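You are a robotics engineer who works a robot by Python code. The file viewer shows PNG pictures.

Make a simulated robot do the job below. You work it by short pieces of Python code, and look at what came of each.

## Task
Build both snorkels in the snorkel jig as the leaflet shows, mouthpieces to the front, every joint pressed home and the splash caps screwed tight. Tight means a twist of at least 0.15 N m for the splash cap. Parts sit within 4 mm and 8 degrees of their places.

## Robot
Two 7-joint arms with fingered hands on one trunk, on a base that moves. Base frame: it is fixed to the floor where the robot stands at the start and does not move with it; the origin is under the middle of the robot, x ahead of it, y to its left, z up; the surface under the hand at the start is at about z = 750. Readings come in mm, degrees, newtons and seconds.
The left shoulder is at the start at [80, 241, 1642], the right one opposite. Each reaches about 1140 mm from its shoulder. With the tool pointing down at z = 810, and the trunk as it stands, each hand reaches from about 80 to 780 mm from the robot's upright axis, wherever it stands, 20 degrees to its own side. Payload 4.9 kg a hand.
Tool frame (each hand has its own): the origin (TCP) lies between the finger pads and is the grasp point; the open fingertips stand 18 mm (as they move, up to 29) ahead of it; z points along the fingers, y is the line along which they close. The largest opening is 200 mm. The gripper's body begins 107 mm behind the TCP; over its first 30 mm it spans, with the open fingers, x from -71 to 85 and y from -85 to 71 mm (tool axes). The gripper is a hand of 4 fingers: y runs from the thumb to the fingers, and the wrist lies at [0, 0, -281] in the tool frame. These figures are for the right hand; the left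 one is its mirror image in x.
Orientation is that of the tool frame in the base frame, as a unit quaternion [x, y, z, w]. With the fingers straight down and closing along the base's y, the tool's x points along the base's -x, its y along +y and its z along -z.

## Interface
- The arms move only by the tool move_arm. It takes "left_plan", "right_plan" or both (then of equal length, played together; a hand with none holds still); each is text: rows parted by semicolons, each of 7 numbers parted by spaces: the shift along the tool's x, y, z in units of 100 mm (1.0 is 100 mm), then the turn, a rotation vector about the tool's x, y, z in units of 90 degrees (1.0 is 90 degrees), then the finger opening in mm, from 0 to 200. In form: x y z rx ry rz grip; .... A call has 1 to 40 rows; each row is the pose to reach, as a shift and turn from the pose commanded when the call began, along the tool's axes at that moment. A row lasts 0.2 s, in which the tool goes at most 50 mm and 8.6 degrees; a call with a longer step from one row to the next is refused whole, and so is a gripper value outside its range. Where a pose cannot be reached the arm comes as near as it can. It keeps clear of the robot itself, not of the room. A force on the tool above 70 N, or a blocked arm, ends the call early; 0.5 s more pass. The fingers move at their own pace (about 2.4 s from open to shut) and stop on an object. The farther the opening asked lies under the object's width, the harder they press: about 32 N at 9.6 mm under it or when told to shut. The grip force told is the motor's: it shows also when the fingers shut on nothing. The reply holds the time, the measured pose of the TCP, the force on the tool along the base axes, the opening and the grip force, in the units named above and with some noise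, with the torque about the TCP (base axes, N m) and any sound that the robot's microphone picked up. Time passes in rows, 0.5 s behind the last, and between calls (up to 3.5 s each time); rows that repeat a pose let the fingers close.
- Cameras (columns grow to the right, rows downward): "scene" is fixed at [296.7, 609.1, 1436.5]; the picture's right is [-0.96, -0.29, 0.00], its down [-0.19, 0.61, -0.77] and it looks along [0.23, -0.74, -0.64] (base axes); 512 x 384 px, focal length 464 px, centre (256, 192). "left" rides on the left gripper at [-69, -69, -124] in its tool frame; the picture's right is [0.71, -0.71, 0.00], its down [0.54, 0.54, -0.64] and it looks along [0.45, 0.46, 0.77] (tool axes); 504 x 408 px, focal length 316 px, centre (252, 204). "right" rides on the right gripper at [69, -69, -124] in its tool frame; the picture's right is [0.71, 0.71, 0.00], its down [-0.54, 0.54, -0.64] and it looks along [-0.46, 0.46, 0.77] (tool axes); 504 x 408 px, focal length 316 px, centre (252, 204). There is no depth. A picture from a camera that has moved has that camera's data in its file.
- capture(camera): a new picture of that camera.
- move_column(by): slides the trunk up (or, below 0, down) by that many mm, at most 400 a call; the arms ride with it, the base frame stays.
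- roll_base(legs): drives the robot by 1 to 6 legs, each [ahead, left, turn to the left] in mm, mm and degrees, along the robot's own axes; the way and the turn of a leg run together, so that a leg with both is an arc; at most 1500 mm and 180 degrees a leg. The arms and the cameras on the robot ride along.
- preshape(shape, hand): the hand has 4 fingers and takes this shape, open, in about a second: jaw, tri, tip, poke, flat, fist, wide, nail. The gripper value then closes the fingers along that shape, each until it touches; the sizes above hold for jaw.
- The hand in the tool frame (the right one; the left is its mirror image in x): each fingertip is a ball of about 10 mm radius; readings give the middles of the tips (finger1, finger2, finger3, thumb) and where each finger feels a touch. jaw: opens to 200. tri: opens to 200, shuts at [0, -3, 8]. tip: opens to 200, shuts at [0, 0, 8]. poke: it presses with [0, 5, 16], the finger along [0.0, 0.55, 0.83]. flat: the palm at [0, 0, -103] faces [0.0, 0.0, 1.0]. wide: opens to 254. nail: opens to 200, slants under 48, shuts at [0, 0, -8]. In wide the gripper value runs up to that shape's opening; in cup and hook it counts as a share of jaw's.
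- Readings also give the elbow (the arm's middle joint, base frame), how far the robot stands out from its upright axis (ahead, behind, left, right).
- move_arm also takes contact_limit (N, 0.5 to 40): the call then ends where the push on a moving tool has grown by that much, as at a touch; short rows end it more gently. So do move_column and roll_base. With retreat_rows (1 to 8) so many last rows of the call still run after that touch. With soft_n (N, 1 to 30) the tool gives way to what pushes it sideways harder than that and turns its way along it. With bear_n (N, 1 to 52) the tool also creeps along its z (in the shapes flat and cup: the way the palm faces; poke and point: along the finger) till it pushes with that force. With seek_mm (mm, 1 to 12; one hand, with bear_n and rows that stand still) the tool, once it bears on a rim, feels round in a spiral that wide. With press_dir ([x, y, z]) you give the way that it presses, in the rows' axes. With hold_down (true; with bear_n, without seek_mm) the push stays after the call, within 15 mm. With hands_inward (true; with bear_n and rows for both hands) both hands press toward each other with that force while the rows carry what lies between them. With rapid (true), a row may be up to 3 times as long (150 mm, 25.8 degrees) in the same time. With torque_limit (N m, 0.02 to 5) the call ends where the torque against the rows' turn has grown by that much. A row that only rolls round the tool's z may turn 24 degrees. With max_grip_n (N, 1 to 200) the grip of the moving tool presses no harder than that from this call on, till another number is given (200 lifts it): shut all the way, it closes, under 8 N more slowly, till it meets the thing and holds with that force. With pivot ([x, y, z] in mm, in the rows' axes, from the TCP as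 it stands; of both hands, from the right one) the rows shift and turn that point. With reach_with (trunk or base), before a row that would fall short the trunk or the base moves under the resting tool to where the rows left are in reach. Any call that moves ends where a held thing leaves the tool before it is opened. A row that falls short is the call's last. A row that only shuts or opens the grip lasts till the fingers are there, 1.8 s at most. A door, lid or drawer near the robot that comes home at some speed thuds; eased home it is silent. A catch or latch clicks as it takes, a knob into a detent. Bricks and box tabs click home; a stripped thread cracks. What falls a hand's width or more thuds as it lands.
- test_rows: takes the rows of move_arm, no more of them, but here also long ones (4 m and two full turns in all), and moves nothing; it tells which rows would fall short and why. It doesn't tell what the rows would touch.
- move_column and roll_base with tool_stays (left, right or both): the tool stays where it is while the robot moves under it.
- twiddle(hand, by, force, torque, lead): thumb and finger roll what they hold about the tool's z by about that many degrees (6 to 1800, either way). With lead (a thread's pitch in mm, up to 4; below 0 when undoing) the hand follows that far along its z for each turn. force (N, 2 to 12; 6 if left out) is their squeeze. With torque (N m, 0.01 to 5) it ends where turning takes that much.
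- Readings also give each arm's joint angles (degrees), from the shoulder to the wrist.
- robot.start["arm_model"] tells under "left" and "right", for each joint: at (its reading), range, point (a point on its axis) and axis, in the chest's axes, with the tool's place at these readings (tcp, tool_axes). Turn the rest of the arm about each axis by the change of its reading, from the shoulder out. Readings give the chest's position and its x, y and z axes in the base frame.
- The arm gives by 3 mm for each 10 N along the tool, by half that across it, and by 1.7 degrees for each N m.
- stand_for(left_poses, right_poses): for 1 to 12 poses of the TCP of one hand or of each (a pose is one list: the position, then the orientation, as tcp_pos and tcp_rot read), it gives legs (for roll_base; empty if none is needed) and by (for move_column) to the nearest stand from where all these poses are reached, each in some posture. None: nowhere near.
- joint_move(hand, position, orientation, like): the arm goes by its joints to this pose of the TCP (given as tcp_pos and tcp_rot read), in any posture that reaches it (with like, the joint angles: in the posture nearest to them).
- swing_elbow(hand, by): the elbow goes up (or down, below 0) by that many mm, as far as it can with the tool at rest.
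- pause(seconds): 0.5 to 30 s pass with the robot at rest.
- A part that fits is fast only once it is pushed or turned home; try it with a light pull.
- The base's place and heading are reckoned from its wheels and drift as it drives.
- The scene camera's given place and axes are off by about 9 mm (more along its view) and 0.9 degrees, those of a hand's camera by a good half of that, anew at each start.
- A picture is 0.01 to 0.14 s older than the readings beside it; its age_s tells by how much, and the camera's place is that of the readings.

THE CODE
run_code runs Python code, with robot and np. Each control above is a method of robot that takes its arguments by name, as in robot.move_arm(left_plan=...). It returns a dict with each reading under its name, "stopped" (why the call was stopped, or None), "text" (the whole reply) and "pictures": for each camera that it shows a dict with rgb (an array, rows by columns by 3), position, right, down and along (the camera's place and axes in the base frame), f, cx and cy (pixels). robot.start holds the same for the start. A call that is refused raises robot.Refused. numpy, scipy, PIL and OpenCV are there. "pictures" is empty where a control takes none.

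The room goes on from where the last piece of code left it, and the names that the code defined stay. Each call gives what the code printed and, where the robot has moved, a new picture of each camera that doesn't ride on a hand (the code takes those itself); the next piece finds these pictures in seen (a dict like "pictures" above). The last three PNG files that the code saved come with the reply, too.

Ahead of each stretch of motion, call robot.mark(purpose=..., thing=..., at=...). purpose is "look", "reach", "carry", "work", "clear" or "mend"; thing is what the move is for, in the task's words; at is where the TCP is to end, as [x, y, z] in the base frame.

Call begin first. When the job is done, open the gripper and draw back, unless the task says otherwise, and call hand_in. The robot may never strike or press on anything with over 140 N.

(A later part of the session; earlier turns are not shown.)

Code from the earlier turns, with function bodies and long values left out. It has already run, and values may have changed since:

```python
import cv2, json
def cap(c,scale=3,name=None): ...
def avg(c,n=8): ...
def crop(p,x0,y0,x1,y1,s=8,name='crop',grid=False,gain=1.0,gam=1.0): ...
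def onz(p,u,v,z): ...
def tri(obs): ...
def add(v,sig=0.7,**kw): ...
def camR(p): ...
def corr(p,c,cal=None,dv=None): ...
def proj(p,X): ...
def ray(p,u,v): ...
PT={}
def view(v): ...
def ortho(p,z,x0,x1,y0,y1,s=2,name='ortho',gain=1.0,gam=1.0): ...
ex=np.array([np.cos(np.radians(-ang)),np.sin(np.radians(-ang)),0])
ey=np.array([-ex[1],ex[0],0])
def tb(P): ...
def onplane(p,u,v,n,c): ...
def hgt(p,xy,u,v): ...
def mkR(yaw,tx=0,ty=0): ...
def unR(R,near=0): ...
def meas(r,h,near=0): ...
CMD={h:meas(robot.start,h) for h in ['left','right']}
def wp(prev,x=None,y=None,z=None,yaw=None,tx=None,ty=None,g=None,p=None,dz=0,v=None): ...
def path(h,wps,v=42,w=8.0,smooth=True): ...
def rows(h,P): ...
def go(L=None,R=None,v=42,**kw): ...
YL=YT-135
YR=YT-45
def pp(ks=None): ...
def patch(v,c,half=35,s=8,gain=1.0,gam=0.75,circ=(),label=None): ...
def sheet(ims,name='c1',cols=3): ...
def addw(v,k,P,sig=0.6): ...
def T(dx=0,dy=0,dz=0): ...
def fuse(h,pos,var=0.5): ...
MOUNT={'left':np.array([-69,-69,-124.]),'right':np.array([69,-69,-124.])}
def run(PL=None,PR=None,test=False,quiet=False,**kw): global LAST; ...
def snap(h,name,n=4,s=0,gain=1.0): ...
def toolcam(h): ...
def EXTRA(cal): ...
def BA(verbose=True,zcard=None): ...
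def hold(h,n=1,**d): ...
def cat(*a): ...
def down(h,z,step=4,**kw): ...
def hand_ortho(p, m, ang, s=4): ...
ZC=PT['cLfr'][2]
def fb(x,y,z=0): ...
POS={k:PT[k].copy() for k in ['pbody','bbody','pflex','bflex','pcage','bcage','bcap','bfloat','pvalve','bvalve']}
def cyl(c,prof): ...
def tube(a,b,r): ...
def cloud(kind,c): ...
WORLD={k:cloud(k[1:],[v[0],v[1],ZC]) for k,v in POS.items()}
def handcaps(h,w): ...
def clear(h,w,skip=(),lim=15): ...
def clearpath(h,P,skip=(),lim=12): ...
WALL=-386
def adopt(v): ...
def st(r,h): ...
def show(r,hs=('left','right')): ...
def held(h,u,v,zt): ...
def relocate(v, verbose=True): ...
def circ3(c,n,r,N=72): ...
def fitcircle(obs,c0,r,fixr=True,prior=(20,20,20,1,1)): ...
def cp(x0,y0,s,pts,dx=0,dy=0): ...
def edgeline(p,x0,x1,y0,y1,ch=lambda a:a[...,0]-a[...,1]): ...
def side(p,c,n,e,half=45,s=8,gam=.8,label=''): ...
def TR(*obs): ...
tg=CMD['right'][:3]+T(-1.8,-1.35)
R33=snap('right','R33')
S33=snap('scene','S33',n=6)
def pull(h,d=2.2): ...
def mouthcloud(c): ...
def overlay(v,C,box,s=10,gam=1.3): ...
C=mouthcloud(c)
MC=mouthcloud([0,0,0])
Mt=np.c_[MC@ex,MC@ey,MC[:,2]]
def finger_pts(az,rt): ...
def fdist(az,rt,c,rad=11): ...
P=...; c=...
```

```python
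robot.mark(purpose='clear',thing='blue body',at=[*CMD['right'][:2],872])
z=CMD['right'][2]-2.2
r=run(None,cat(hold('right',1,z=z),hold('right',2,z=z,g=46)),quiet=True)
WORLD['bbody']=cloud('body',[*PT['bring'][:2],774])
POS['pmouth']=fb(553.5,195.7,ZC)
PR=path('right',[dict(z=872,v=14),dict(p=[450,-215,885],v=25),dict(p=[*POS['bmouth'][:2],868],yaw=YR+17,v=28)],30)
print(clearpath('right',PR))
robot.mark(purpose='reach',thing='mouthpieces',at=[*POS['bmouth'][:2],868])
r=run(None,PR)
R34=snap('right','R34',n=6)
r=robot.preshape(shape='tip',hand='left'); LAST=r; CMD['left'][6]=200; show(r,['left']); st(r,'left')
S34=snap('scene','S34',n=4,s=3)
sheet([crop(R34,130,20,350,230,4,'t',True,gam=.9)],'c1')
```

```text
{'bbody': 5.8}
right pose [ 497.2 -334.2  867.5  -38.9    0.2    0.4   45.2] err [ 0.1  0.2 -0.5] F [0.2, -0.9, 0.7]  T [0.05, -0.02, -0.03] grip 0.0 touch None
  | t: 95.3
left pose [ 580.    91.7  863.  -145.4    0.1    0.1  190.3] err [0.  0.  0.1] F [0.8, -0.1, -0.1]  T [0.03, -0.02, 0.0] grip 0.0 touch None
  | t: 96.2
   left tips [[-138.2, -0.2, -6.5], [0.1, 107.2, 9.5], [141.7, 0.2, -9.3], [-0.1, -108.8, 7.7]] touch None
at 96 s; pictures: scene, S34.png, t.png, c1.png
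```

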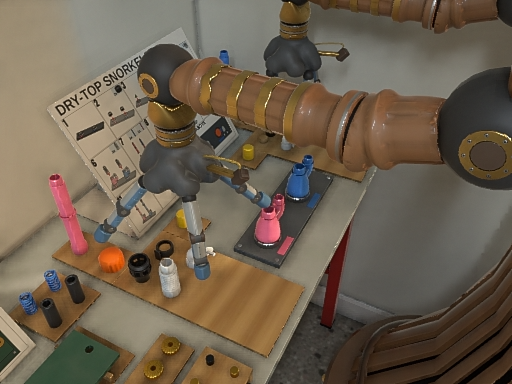

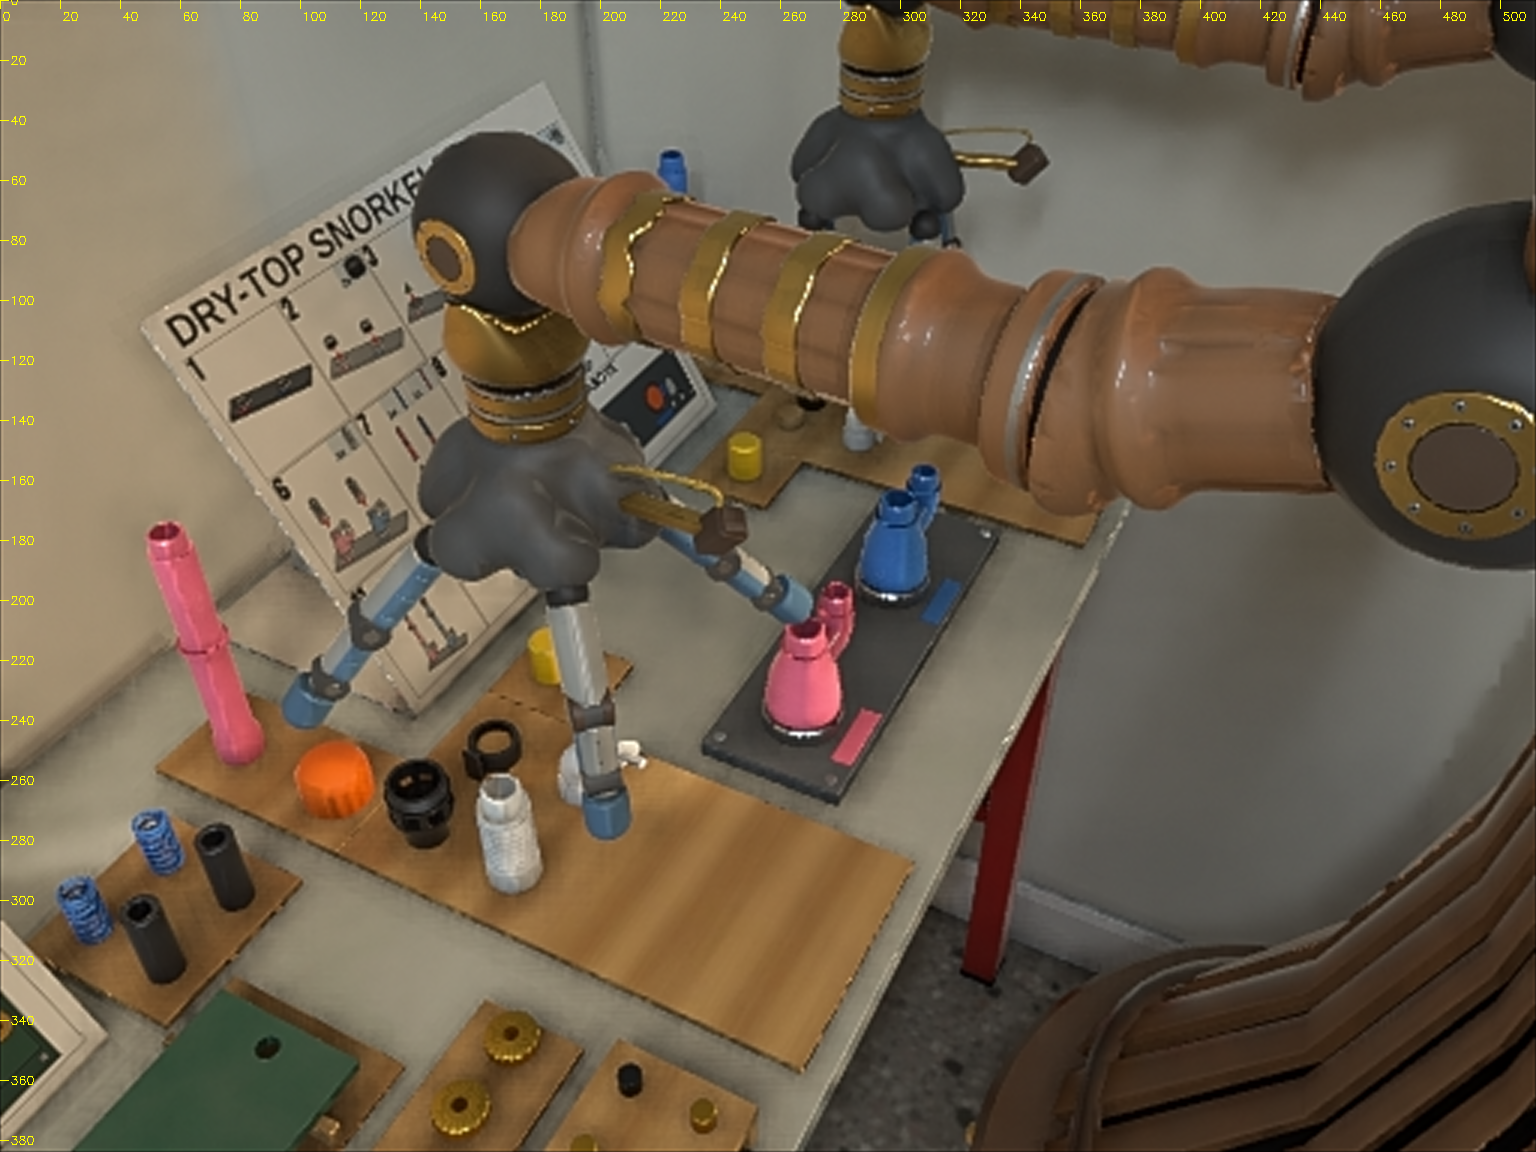

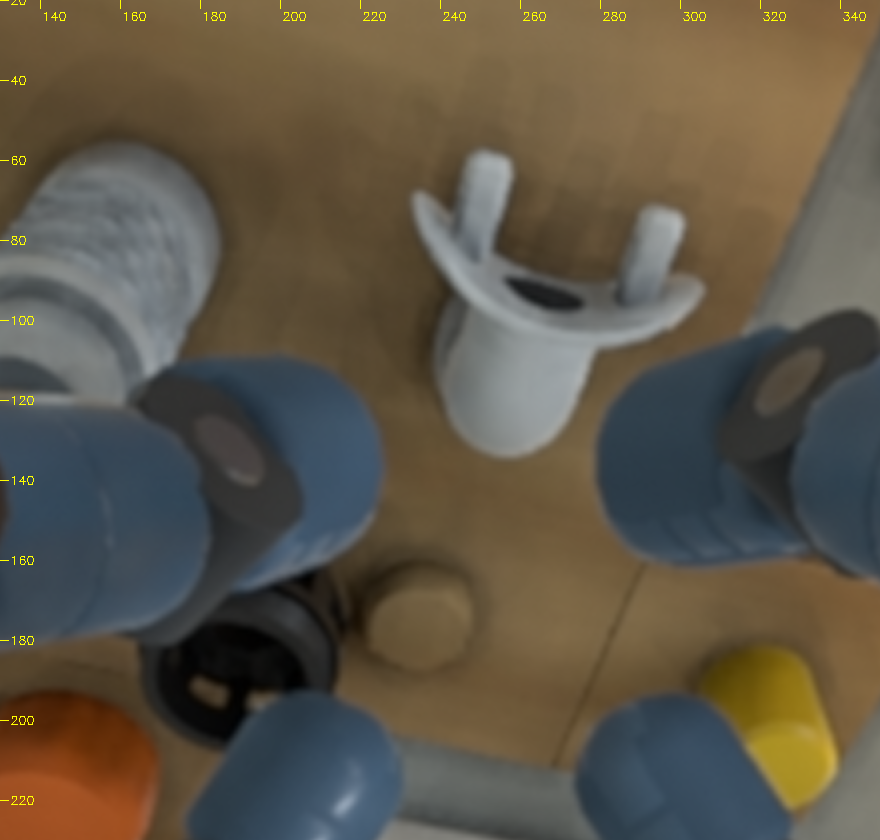

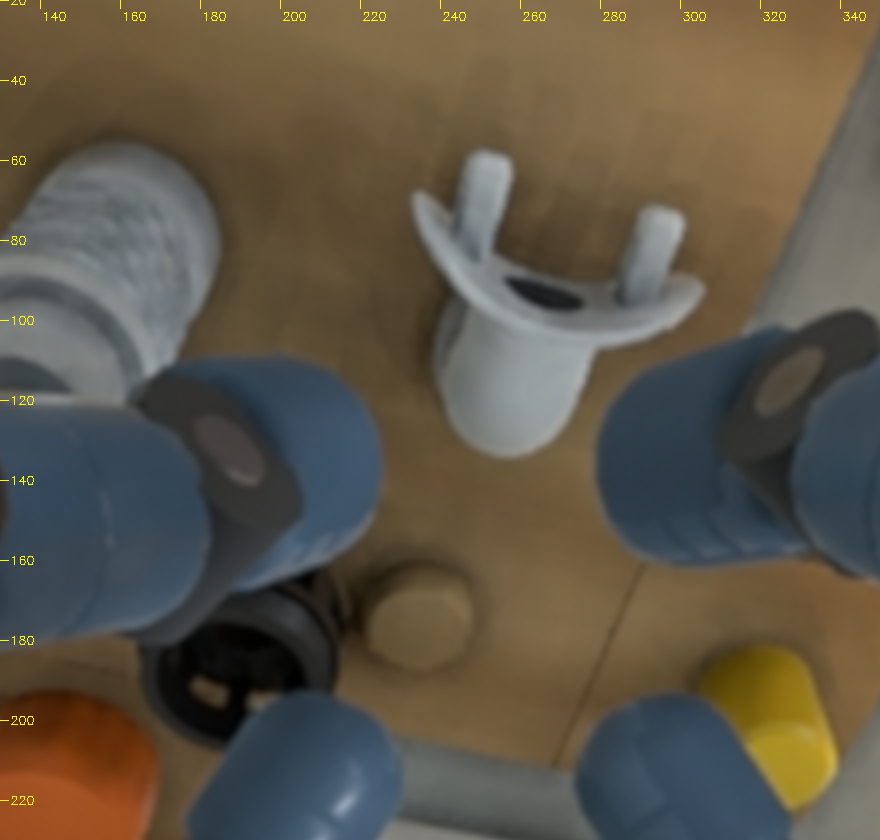

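```python
SHAPE={'left':'tip','right':'tip'}
def handcaps(h,w):
    rt=w[6]/2+10; j2=np.interp(rt,[10,27.5,39,110],[54,66,74,98]); j3=np.interp(rt,[10,27.5,39,110],[28,46,59,108]); h2=np.interp(rt,[10,39,110],[46,48,62]); h3=np.interp(rt,[10,39,110],[9,10,19])
    caps=[]
    for e in np.array([[1,0,0],[0,1,0],[-1,0,0],[0,-1,0.]]):
        if SHAPE[h]=='tip' and e[0]!=0:
            caps.append((e*56+[0,0,-107],e*146+[0,0,-10],13)); continue
        pts=[e*56+[0,0,-107],e*j2+[0,0,-h2],e*j3+[0,0,-h3],e*rt+[0,0,8]]
        caps+=[(pts[0],pts[1],13),(pts[1],pts[2],13),(pts[2],pts[3],11.5)]
    for a in np.radians(np.arange(0,360,30)): caps.append((np.array([50*np.cos(a),50*np.sin(a),-122]),np.array([50*np.cos(a),50*np.sin(a),-146]),19))
    caps+=[(np.array([0,0,-143.]),np.array([0,0,-281.]),42),(MOUNT[h]*1.,MOUNT[h]*[1.15,1.15,1.1],18)]
    R=mkR(*w[3:6]); return [(w[:3]+R.apply(a),w[:3]+R.apply(b),r) for a,b,r in caps]
def clear(h,w,skip=(),lim=15):
    caps=handcaps(h,w); res={}
    for k,C in WORLD.items():
        if k in skip: continue
        C=C[np.linalg.norm(C[:,:2]-w[:2],axis=1)<190]
        if not len(C): continue
        m=1e9
        for a,b,r in caps:
            d=b-a; t=np.clip((C-a)@d/(d@d),0,1); m=min(m,np.linalg.norm(C-a-t[:,None]*d,axis=1).min()-r)
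        if m<lim: res[k]=round(m,1)
    m=min(min(a@ey,b@ey)-r for a,b,r in caps)-WALL
    if m<lim: res['wall']=round(m,1)
    return {k:float(v) for k,v in res.items()}
q=view('R34'); l1=tb(onz(q,252,58.8,785.5)); l2=tb(onz(q,295.5,72.3,785.5)); ho=tb(onz(q,266,93.3,784.8)); print(l1,l2,ho,np.degrees(np.arctan2(l2[0]-l1[0],l2[1]-l1[1])))
POS['bmouth']=fb((ho[0]+22+(l1[0]+l2[0])/2+40.7)/2,ho[1],ZC); print(tb(POS['bmouth']))
print('blue tops',tb(onz(view('S34'),299.8,166,842)),tb(onz(view('S34'),308.3,157.3,835)))
WORLD['pmouth']=mouthcloud(POS['pmouth']+T(0.5)); WORLD['bmouth']=mouthcloud(POS['bmouth']+T(0.5))
WORLD['jig']=np.array([fb(x,y,762) for x in np.linspace(402,502,21) for y in np.linspace(-168,131,60)])
for h,k,Y,sg in [('left','pmouth',YL,-1),('right','bmouth',YR,1)]:
    for a in (70,73,76):
        for g in (42,):
            res={}
            for z in range(777,840,4):
                for kk,v in clear(h,np.array([*POS[k][:2],z,Y+sg*a,0,0,g])).items(): res[kk]=min(res.get(kk,99),v)
            print(k,a,g,res)
for h,k,Y,sg in [('left','pring',YL,-1),('right','bring',YR,1)]:
    for g in (18,36,42): print(k,g,clear(h,np.array([*(PT[k]+T(0,-48))[:2],845,Y+sg*73,0,0,g])))
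```

```text
[ 510.6 -249.6  785.5] [ 510.5 -220.6  785.5] [ 529.  -234.3  784.8] -0.1865044005639361
[ 551.1 -234.3  753.4]
blue tops [451.3 -70.  842. ] [ 450.  -115.8  835. ]
pmouth 70 42 {'pflex': 2.2, 'pcage': 10.0, 'pmouth': 5.1, 'leaf': 5.6}
pmouth 73 42 {'pflex': 5.6, 'pcage': 8.1, 'pmouth': 3.6, 'leaf': 8.5}
pmouth 76 42 {'pflex': 8.8, 'pcage': 6.4, 'pmouth': 2.0, 'leaf': 11.9}
bmouth 70 42 {'bflex': 1.3, 'bcage': 6.5, 'bclip': 13.5, 'bmouth': 5.1, 'leaf': 7.7}
bmouth 73 42 {'bflex': 4.7, 'bcage': 3.5, 'bmouth': 3.6, 'leaf': 10.6}
bmouth 76 42 {'bflex': 7.9, 'bcage': 0.5, 'bmouth': 2.0, 'leaf': 14.0}
pring 18 {'pbody': -3.2}
pring 36 {'pbody': -0.4}
pring 42 {'pbody': -1.1}
bring 18 {'bbody': -3.1}
bring 36 {'bbody': -0.5}
bring 42 {'bbody': -1.1}
at 96 s; pictures: none, as the robot has not moved
```

```python
r=robot.preshape(shape='tip',hand='right'); LAST=r; CMD['right'][6]=200
ML=YL-73; MR=YR+73
PL=path('left',[dict(p=[*POS['pmouth'][:2],860],yaw=ML+4,g=50),dict(z=845,yaw=ML,g=42,v=10),dict(z=815,v=14)])
PR=path('right',[dict(p=[*POS['bmouth'][:2],862],yaw=MR-4,g=50),dict(z=845,yaw=MR,g=42,v=10),dict(z=815,v=14)])
print(clearpath('left',PL),clearpath('right',PR),len(PL),len(PR)); t=run(PL,PR,test=True)
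if 'every row' in t['text']:
    robot.mark(purpose='reach',thing='mouthpieces',at=[*POS['pmouth'][:2],781])
    r=run(PL,PR); st(r,'left'); st(r,'right'); print(r['left_joint angles'],r['right_joint angles'])
    L35=snap('left','L35');R35=snap('right','R35'); print(CMD)
    sheet([overlay('L35',mouthcloud(POS['pmouth']+T(0.7))[::3],(140,60,340,260),4),overlay('R35',mouthcloud(POS['bmouth']+T(0.7))[::3],(150,50,350,250),4,.8)],'c1')
```

```text
{'pflex': 8.8, 'pmouth': 8.7} {'bflex': 8.2, 'bmouth': 8.7} 15 15
15 rows: every row is in reach
left pose [ 580.6   90.8  815.4 -218.3    0.     0.    43.1] err [ 0.6 -0.3  0.4] F [-0.7, 0.1, -0.8]  T [0.0, 0.0, -0.02] grip 0.0 touch None
right pose [ 499.8 -331.6  815.5   17.1    0.     0.    42.8] err [ 0.9 -0.3  0.5] F [1.1, 0.1, -0.4]  T [-0.01, -0.04, -0.03] grip 0.2 touch None
  | t: 100.8
   left tips [[-144.6, 0.1, -11.1], [-0.2, 24.0, 5.6], [139.7, -0.1, -8.6], [0.0, -29.7, 6.5]] touch None
   right tips [[145.5, -0.5, -13.2], [0.6, 29.5, 7.0], [-144.6, -0.1, -12.8], [0.8, -29.5, 7.4]] touch None
[-4.9, 10.4, -15.0, 70.0, 2.7, -80.0, -109.1] [3.1, -2.5, 8.6, 84.9, 0.4, -82.2, -119.0]
{'left': array([ 580.6,   90.8,  814.9, -218.6,    0. ,    0. ,   42. ]), 'right': array([ 499.4, -331.8,  815.5,   17.5,    0. ,    0. ,   42. ])}
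at 101 s; pictures: scene, t.png, c1.png
```

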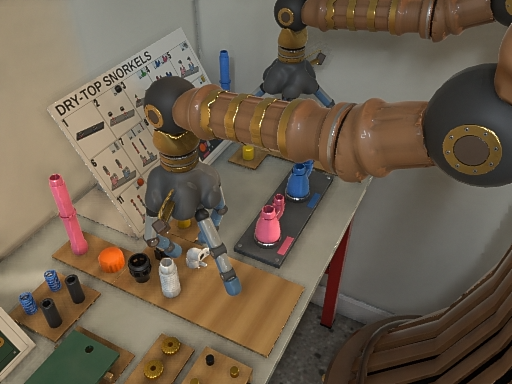

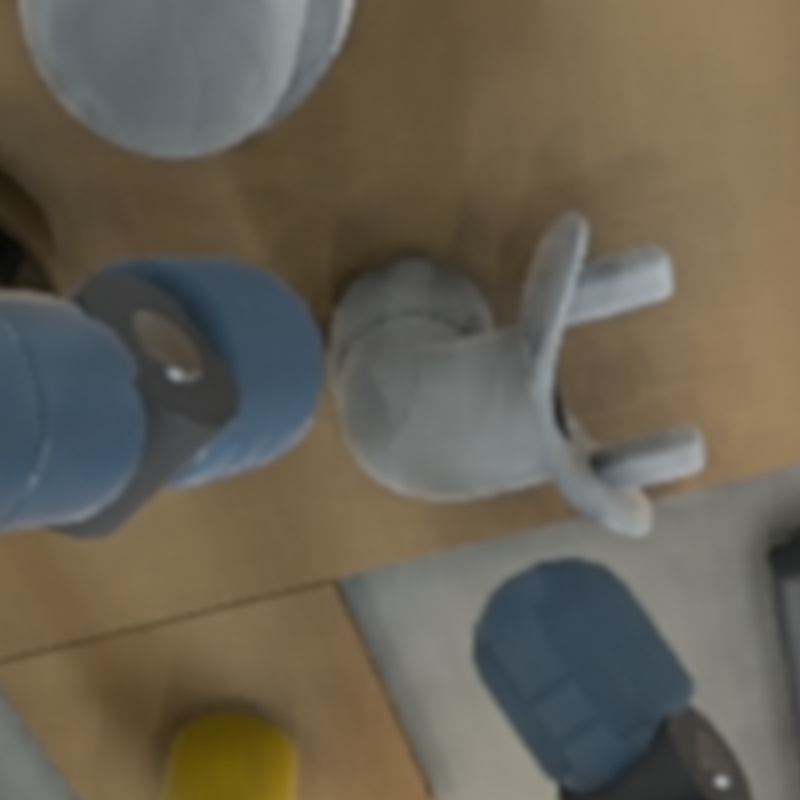

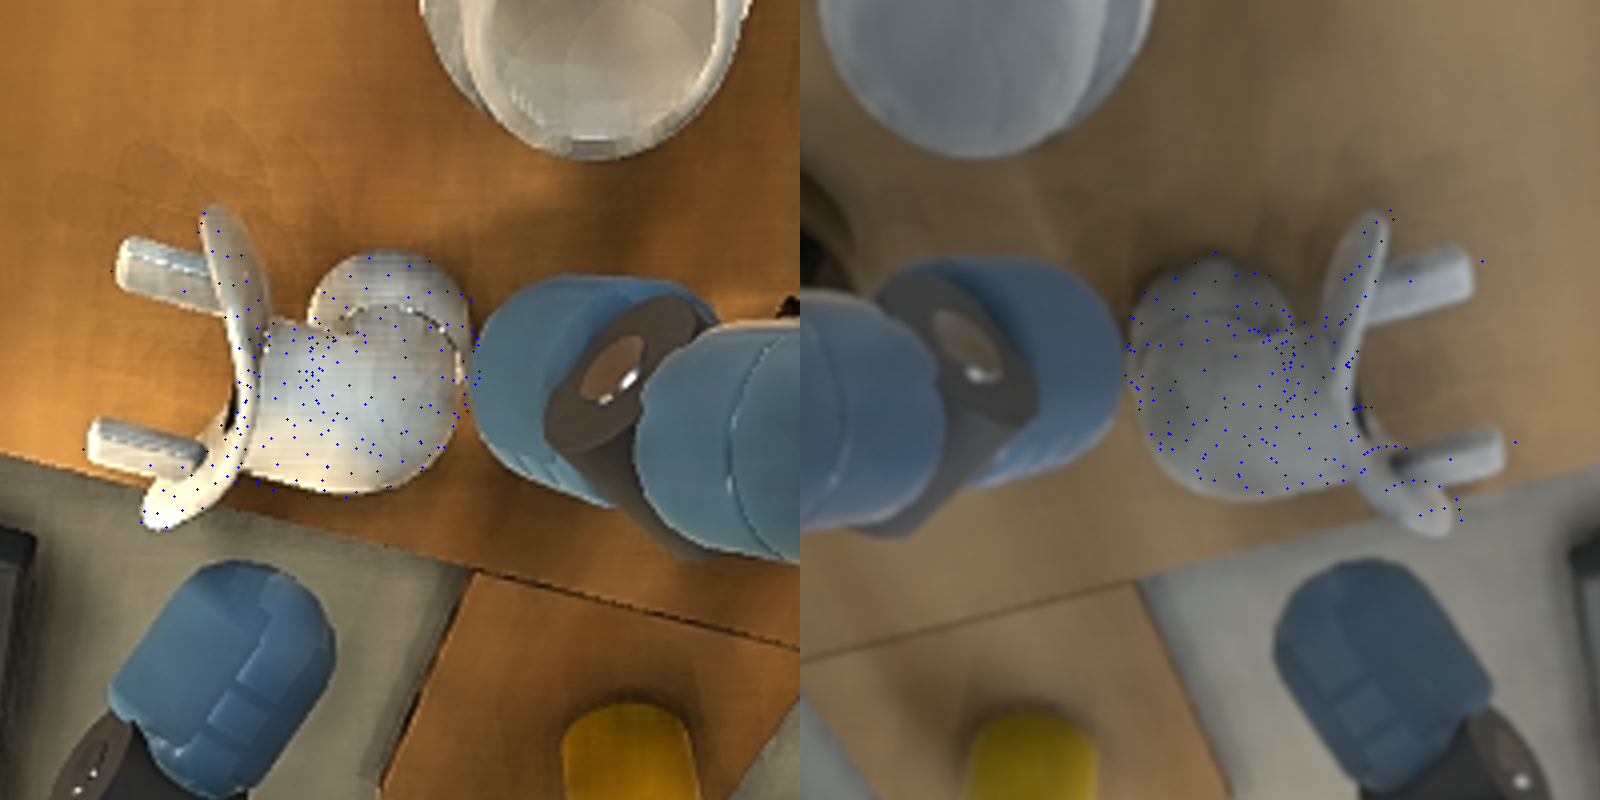

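```python
sheet([patch('L35',POS['pmouth'],24,10,circ=[12.5],gam=1.3),patch('L35',POS['pmouth']+T(0,0,17),24,10,circ=[12.5],gam=1.3),patch('L35',POS['pmouth']+T(-25,0,32),30,8,gam=1.3),
 patch('R35',POS['bmouth'],24,10,circ=[12.5],gam=.8),patch('R35',POS['bmouth']+T(0,0,17),24,10,circ=[12.5],gam=.8),patch('R35',POS['bmouth']+T(-25,0,32),30,8,gam=.8)],'c1')
print(tb(CMD['left'][:3]-POS['pmouth']),tb(CMD['right'][:3]-POS['bmouth']))
```

```text
[ 0.7 -0.2 61.4] [ 0.6 -0.4 62. ]
at 101 s; pictures: c1.png
```

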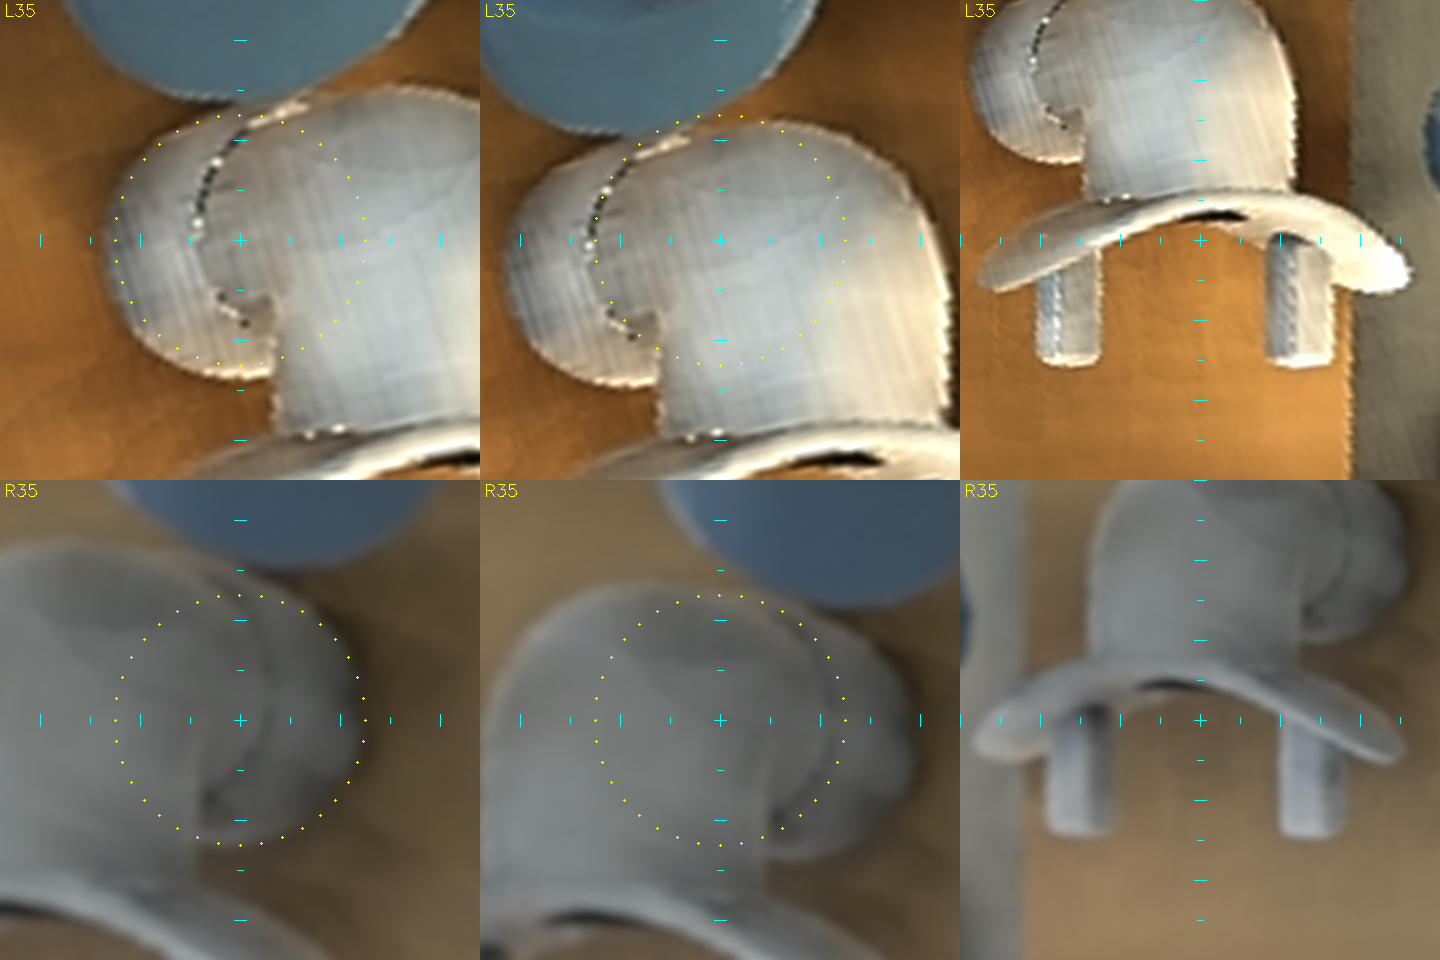

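```python
POS['pmouth']=POS['pmouth']+T(-1.0,0.9); POS['bmouth']=POS['bmouth']+T(0.4,0.6)
PL=path('left',[dict(p=[*POS['pmouth'][:2],803]),dict(z=779.5,v=8)],10); PR=path('right',[dict(p=[*POS['bmouth'][:2],803]),dict(z=779.5,v=8)],10)
r=run(PL,PR,contact_limit=5)
L36=snap('left','L36');R36=snap('right','R36')
a=crop(L36,140,90,340,270,4,'t',True,gam=1.3);b=crop(R36,150,80,350,260,4,'t',True,gam=.8)
if not r['stopped']:
    r=run(cat(hold('left',1,g=30),hold('left',2,g=12)),cat(hold('right',1,g=30),hold('right',2,g=12)),max_grip_n=28); st(r,'left');st(r,'right')
L37=snap('left','L37');R37=snap('right','R37')
sheet([a,b,crop(L37,140,90,340,270,4,'t',True,gam=1.3),crop(R37,150,80,350,260,4,'t',True,gam=.8)],'c1',2)
```

```text
left pose [ 578.5   92.1  780.4 -218.3    0.     0.1   43. ] err [-0.7 -0.1  0.9] F [0.4, -0.6, -0.2]  T [0.03, 0.0, -0.02] grip 0.0 touch None
right pose [ 498.8 -330.9  778.3   17.1    0.     0.    43.3] err [-0.6 -0.2 -1.2] F [-0.9, -0.5, -0.8]  T [0.01, 0.01, 0.01] grip 0.0 touch None
  | t: 102.9
left pose [ 578.    92.   780.2 -218.3    0.     0.    31.9] err [-1.  -0.7  0.8] F [-1.7, -1.6, 0.1] [-0.76, -0.9, -0.22] T [-0.02, 0.02, -0.05] grip 27.6 touch [None, [0.6, 11.3, 6.3], None, [0.5, -12.3, 6.4]]
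right pose [ 498.7 -330.9  778.4   17.1    0.     0.    31.9] err [-0.2 -0.  -0.1] F [-0.6, 0.6, -0.4] [-0.05, 0.3, -0.27] T [-0.01, 0.02, -0.01] grip 27.3 touch [None, [-1.2, 11.8, 5.3], None, [0.4, -13.2, 6.6]]
  | t: 104.6
   left tips [[-125.0, 0.2, 1.8], [0.5, 17.0, 4.8], [124.7, -0.2, 1.7], [0.5, -19.2, 4.4]] touch [None, [0.6, 11.3, 6.3], None, [0.5, -12.3, 6.4]]
   right tips [[125.7, 0.1, 2.7], [-0.7, 16.9, 4.7], [-125.4, 0.6, 1.0], [0.6, -19.8, 4.9]] touch [None, [-1.2, 11.8, 5.3], None, [0.4, -13.2, 6.6]]
at 105 s; pictures: scene, t.png, c1.png
```

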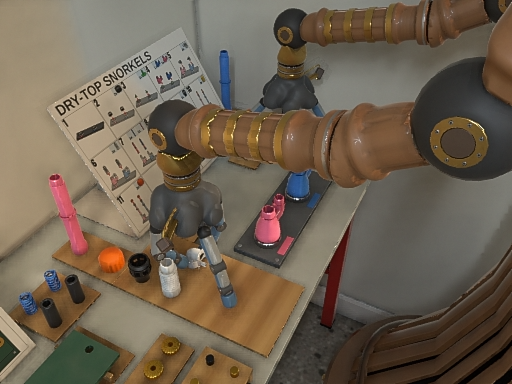

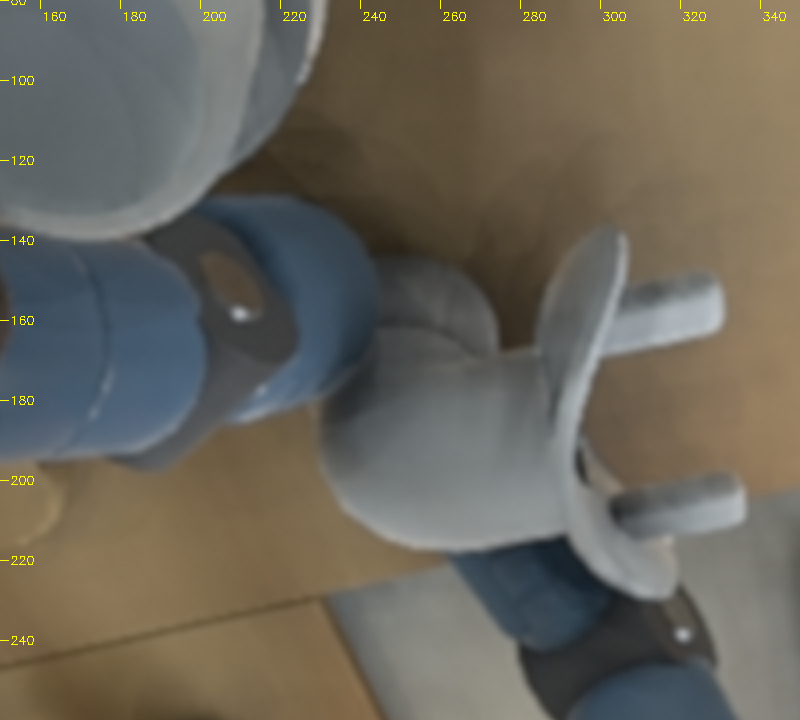

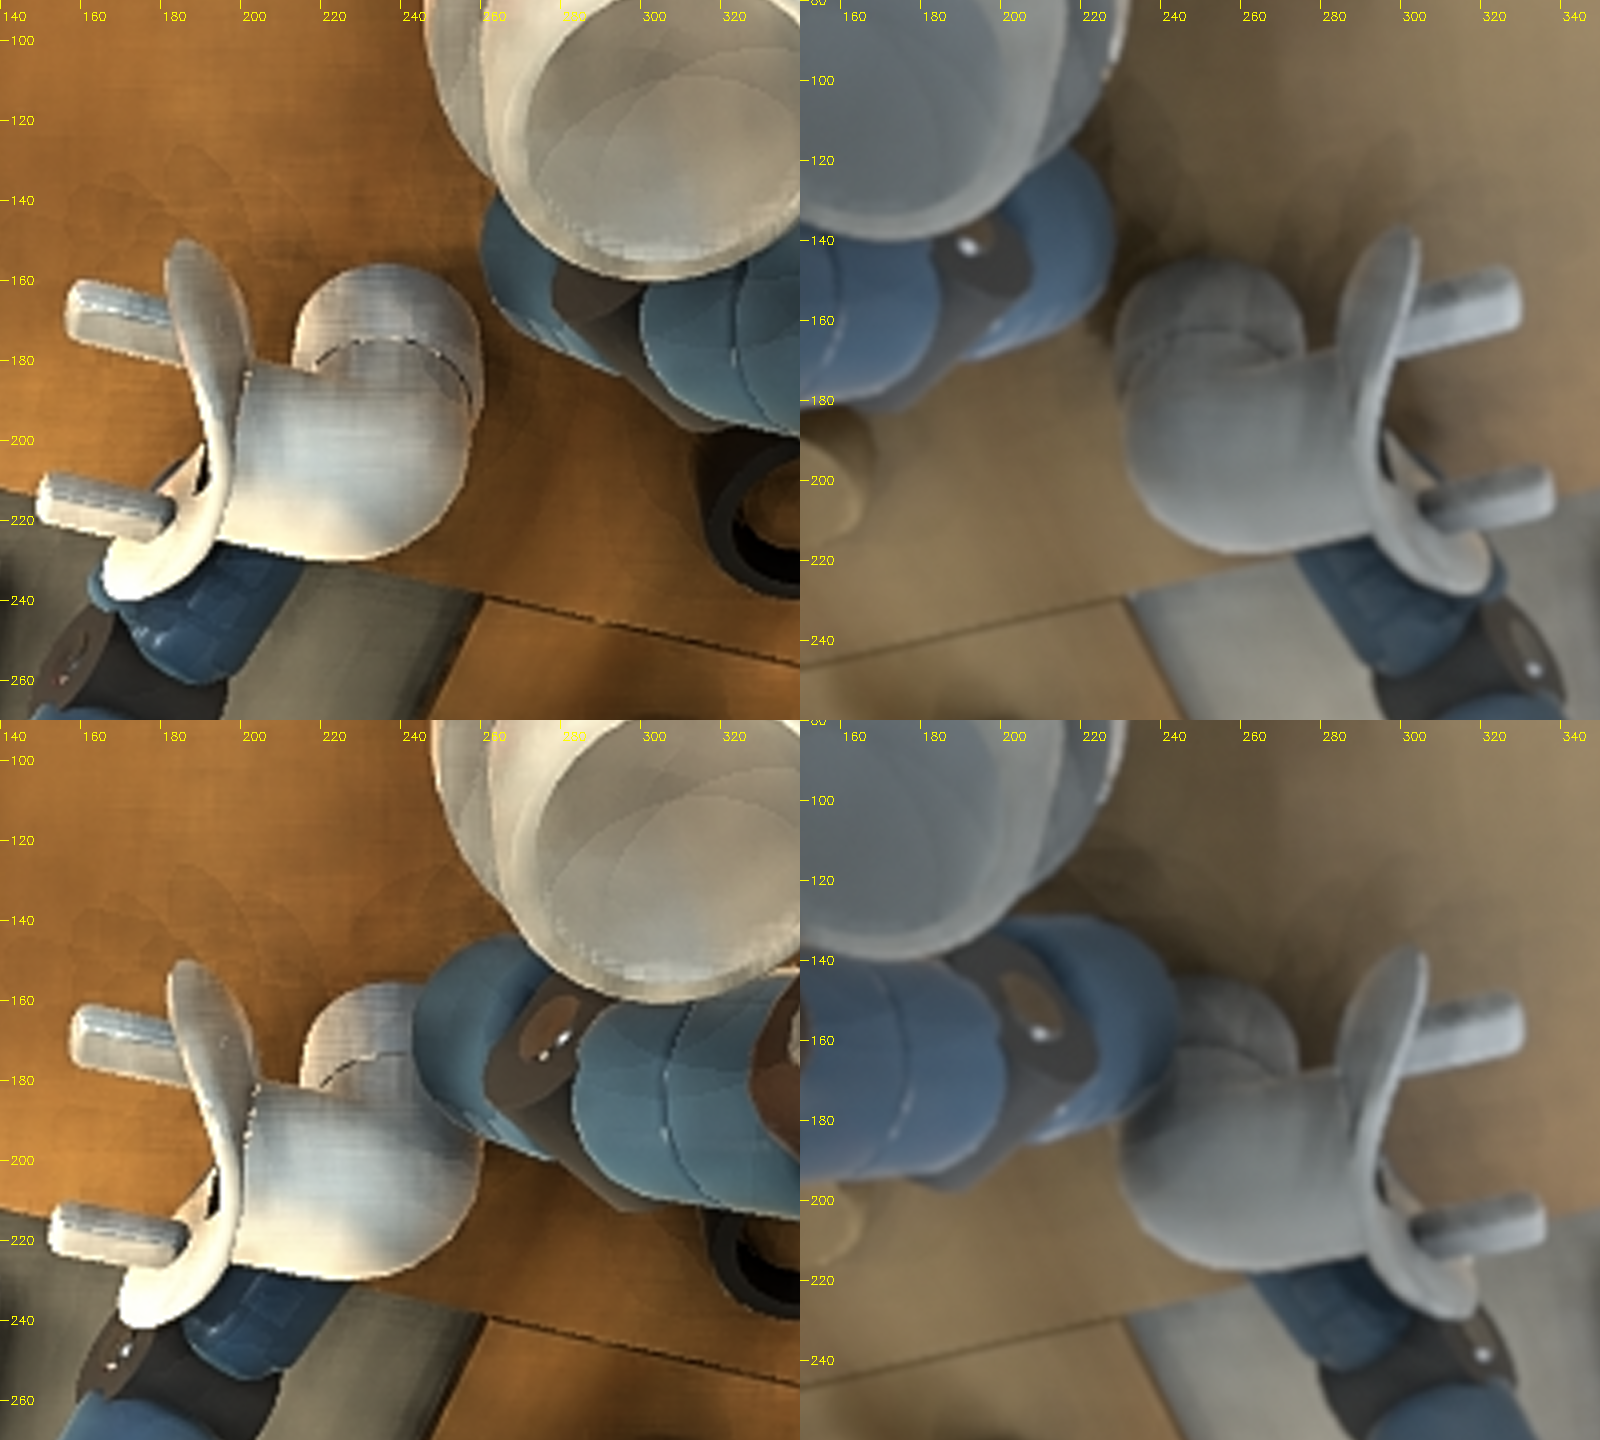

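```python
del WORLD['pmouth'],WORLD['bmouth']
BRP=PT['pring']+T(0,-48); BRP[2]=835; BRB=PT['bring']+T(-0.8,-48); BRB[2]=835
PL=path('left',[dict(z=850,v=18),dict(p=[560,65,888],v=26),dict(p=[470,-35,888],v=28),dict(p=[*BRP[:2],880],v=14)])
PR=path('right',[dict(z=850,v=18),dict(p=[495,-320,885],v=20)])
print(clearpath('left',PL),clearpath('right',PR),len(PL),len(PR))
robot.mark(purpose='carry',thing='mouthpiece',at=[*BRP[:2],880])
r=run(PL,PR)
L38=snap('left','L38',s=3);R38=snap('right','R38');S38=snap('scene','S38',n=6); print(CMD)
sheet([crop(L38,140,90,340,270,4,'t',True,gam=1.3),crop(R38,150,80,350,260,4,'t',True,gam=.8)],'c1')
```

```text
{'pflex': 4.9, 'leaf': 11.0} {'bflex': 5.7, 'bcage': 6.8, 'leaf': 11.4} 15 8
left pose [ 450.   -51.9  880.8 -218.2    0.1   -0.    31.5] err [-0.7 -0.5  0.8] F [0.7, -0.7, -0.7]  T [-0.01, -0.01, -0.03] grip 27.9 touch [None, [0.0, 11.5, 6.2], None, [-1.3, -13.1, 5.0]]
right pose [ 494.2 -320.   885.7   17.1    0.     0.    31.9] err [-0.8  0.   0.7] F [0.3, 1.0, -0.4]  T [-0.04, 0.01, -0.01] grip 27.7 touch [None, [-1.6, 11.7, 4.7], None, [0.2, -12.8, 5.9]]
  | t: 108.0
{'left': array([ 450.1,  -52. ,  880.3, -218.6,    0. ,    0. ,   12. ]), 'right': array([ 494.6, -320.7,  885.5,   17.5,    0. ,    0. ,   12. ])}
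at 108 s; pictures: scene, L38.png, t.png, c1.png
```

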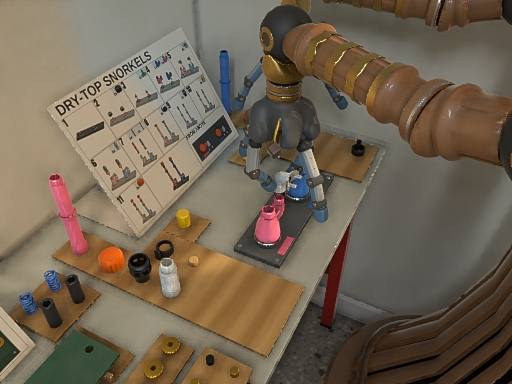

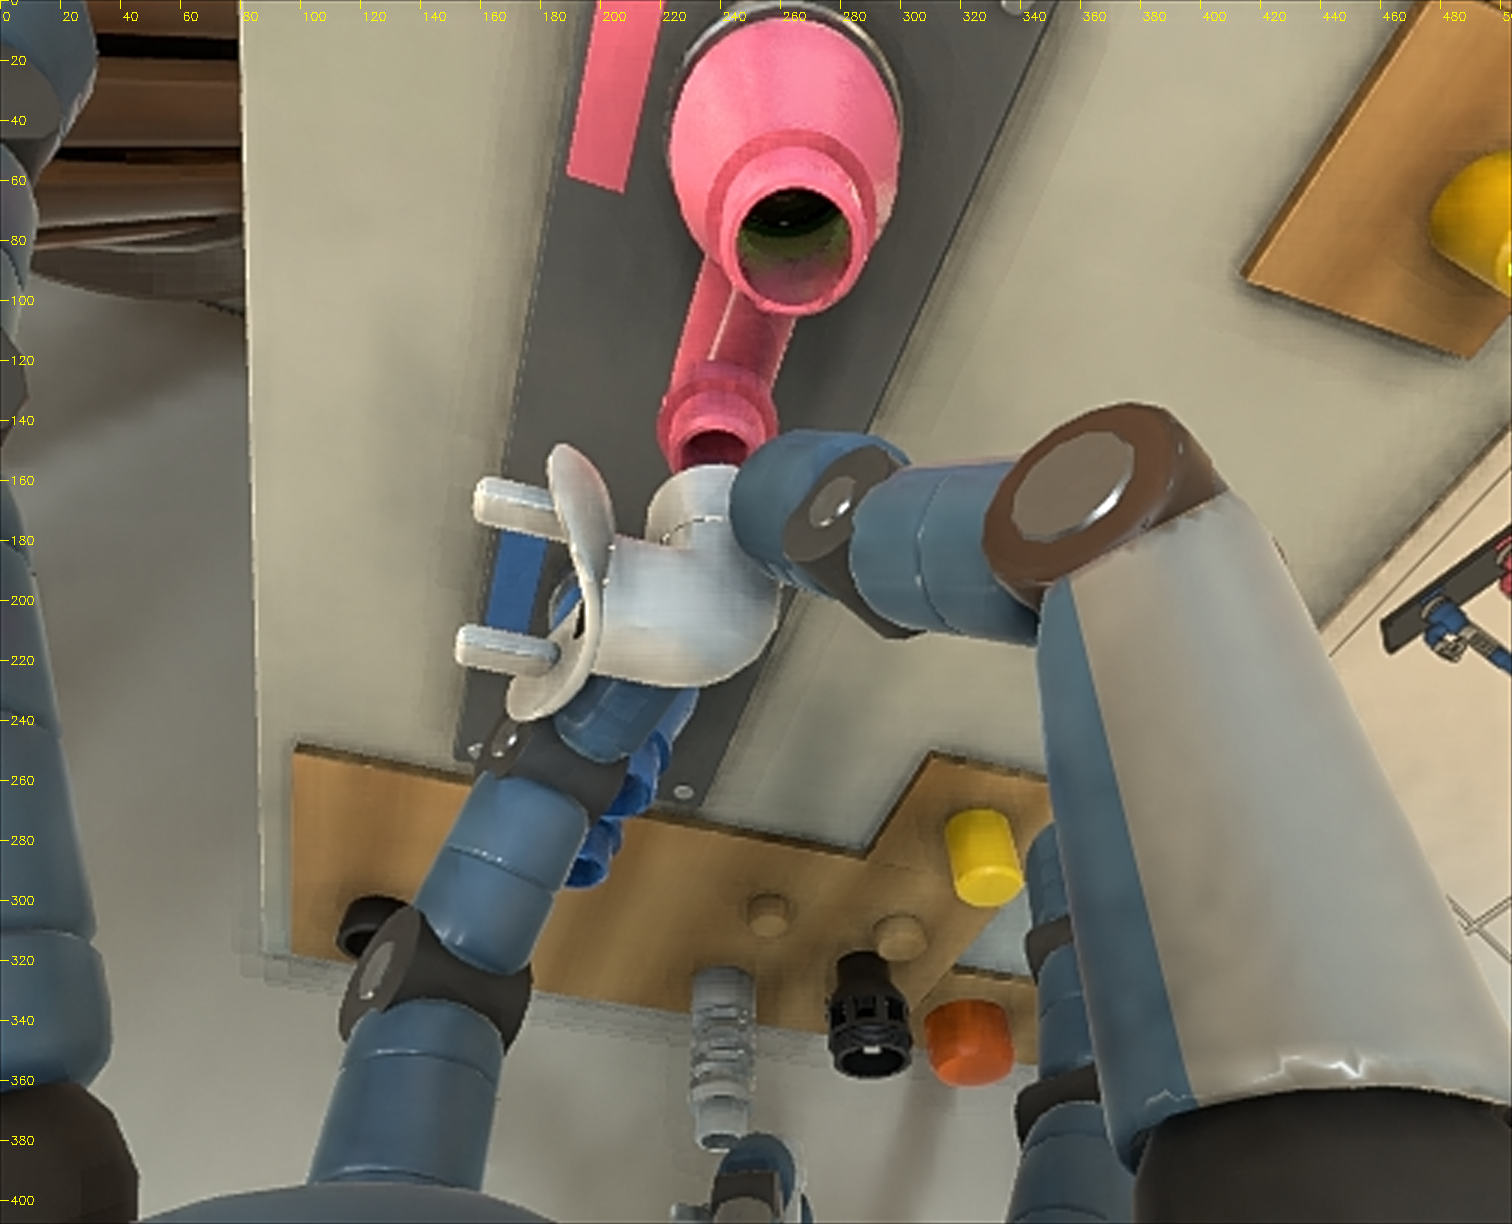

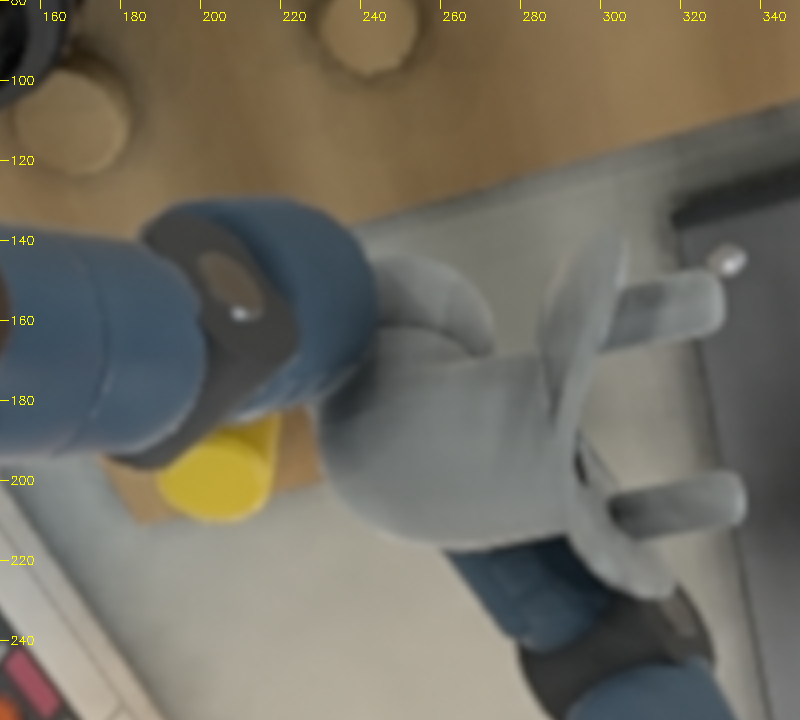

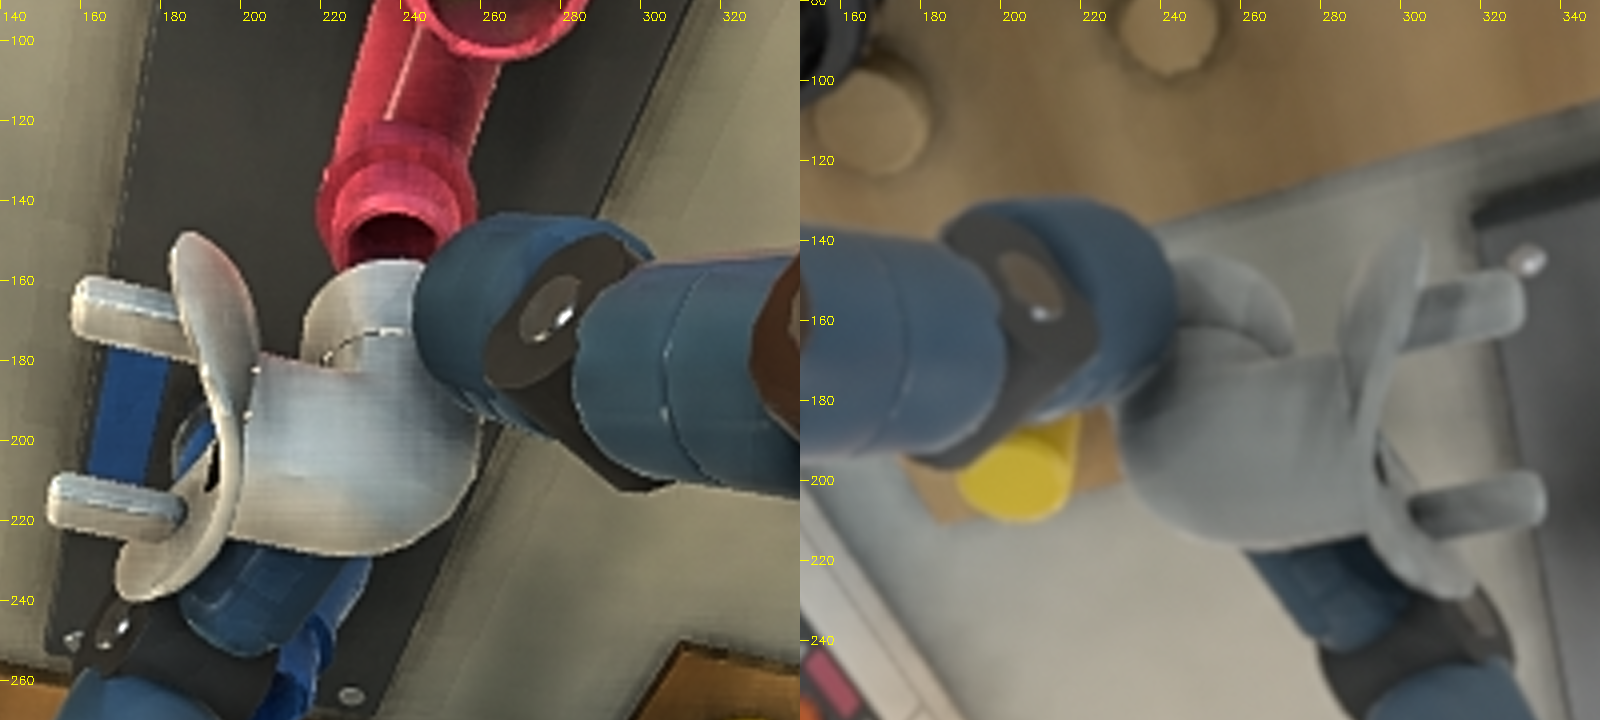

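```python
add('L38',sig=0.5,lp4=(208,64.3),lp1=(188.7,58.3),sBR=(227.7,264),sFR=(158.2,249.8),cR3=(288.5,285.3),cR2=(310,250.5),cRfl=(98.5,248.3),bfloat=(329.5,295),bcap=(323,353.5,1),bcage=(290.3,353.3,1),bflex=(239.3,380.3,1))
s=BA(); adopt('L38')
c=CMD['left'][:3]; d=CMD['right'][:3]
sheet([patch('L38',BRP,20,12,circ=[7.3,9.5]),patch('L38',c+T(0,0,-26),20,12,circ=[12.7],gam=1.2),patch('L38',c+T(-25,0,6),30,8,gam=1.2),
patch('L38',[*PT['pring'][:2],842],20,12,circ=[9.8,12]),patch('R38',d+T(0,0,-25),20,12,circ=[12.7],gam=.9),patch('R38',d+T(-25,0,7),30,8,gam=.9)],'c1'); print(tb(BRP-c)); pp(['pring','bring'])
```

```text
cost 74.2325701661602 n 194
scene [-9.65  5.68 -2.78 -1.02  0.76  0.31]
left [ 6.9  -5.06 -2.13 -0.19  0.32  0.02]
right [ 0.29  0.87 -2.36 -0.44 -0.11  0.12]
L0 rms 0.36 [-0.37 -0.35  0.41 -0.04  0.05  0.03] {}
L1 rms 0.37 [ 0.3  -0.58  0.4  -0.04 -0.02 -0.02] {}
L14 rms 0.20 [ 0.21  0.01  0.14  0.   -0.04 -0.01] {}
L16 rms 0.02 [-0.05  0.05 -0.03  0.01  0.01  0.  ] {}
L2 rms 0.06 [-0.2   0.06 -0.18  0.01  0.03  0.  ] {}
L22 rms 0.15 [-0.22 -0.37 -0.19 -0.05  0.04 -0.02] {}
L27 rms 0.14 [-0.24 -0.12  0.02 -0.01  0.03 -0.09] {}
L30 rms 0.09 [ 0.13 -0.09  0.04 -0.02 -0.02  0.02] {}
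L38 rms 0.67 [-0.03 -0.04  0.11 -0.03  0.02  0.11] {'sFR': [1.4, 0.2], 'bcap': [1.8, 1.1]}
L4 rms 0.18 [ 0.15 -0.04  0.02 -0.   -0.03  0.01] {}
L5 rms 0.27 [-0.37  0.29 -0.56  0.03  0.08 -0.  ] {}
L8 rms 0.22 [ 0.55  0.47  0.26  0.09 -0.11  0.03] {}
L9 rms 0.10 [-0.08 -0.2  -0.   -0.03  0.01 -0.02] {}
R0 rms 0.48 [ 0.56 -0.52 -0.16 -0.05 -0.04 -0.16] {'sFR': [1.4, -1.9]}
R1 rms 0.49 [ 0.24  0.29 -0.18  0.02  0.    0.02] {'bcage': [-0.4, 1.8]}
R16 rms 0.21 [-0.52 -0.42  0.01 -0.02  0.03  0.03] {}
R19 rms 0.08 [ 0.16 -0.42  0.13 -0.05 -0.03 -0.01] {}
R2 rms 0.10 [-0.24  0.34 -0.22  0.03  0.04  0.02] {}
R21 rms 0.10 [ 0.37  0.23  0.01  0.03 -0.05  0.02] {}
R22 rms 0.15 [-0.24 -0.48 -0.08 -0.06  0.04 -0.03] {}
R28 rms 0.17 [ 0.28  0.63  0.15  0.07 -0.04  0.01] {}
R32 rms 0.18 [ 0.59  0.03 -0.03  0.   -0.09  0.02] {}
R9 rms 0.37 [-0.7   1.04  0.09  0.07  0.06  0.06] {}
S0 rms 0.37 [ 0.  0. -0.  0.  0. -0.] {}
[  0.4   0.8 -45.4]
pring [459.4  -4.2 772.2] [452.5  79.9 772.2]
bring [ 431.4 -151.3  772.2] [451.8 -69.7 772.2]
at 108 s; pictures: c1.png
```

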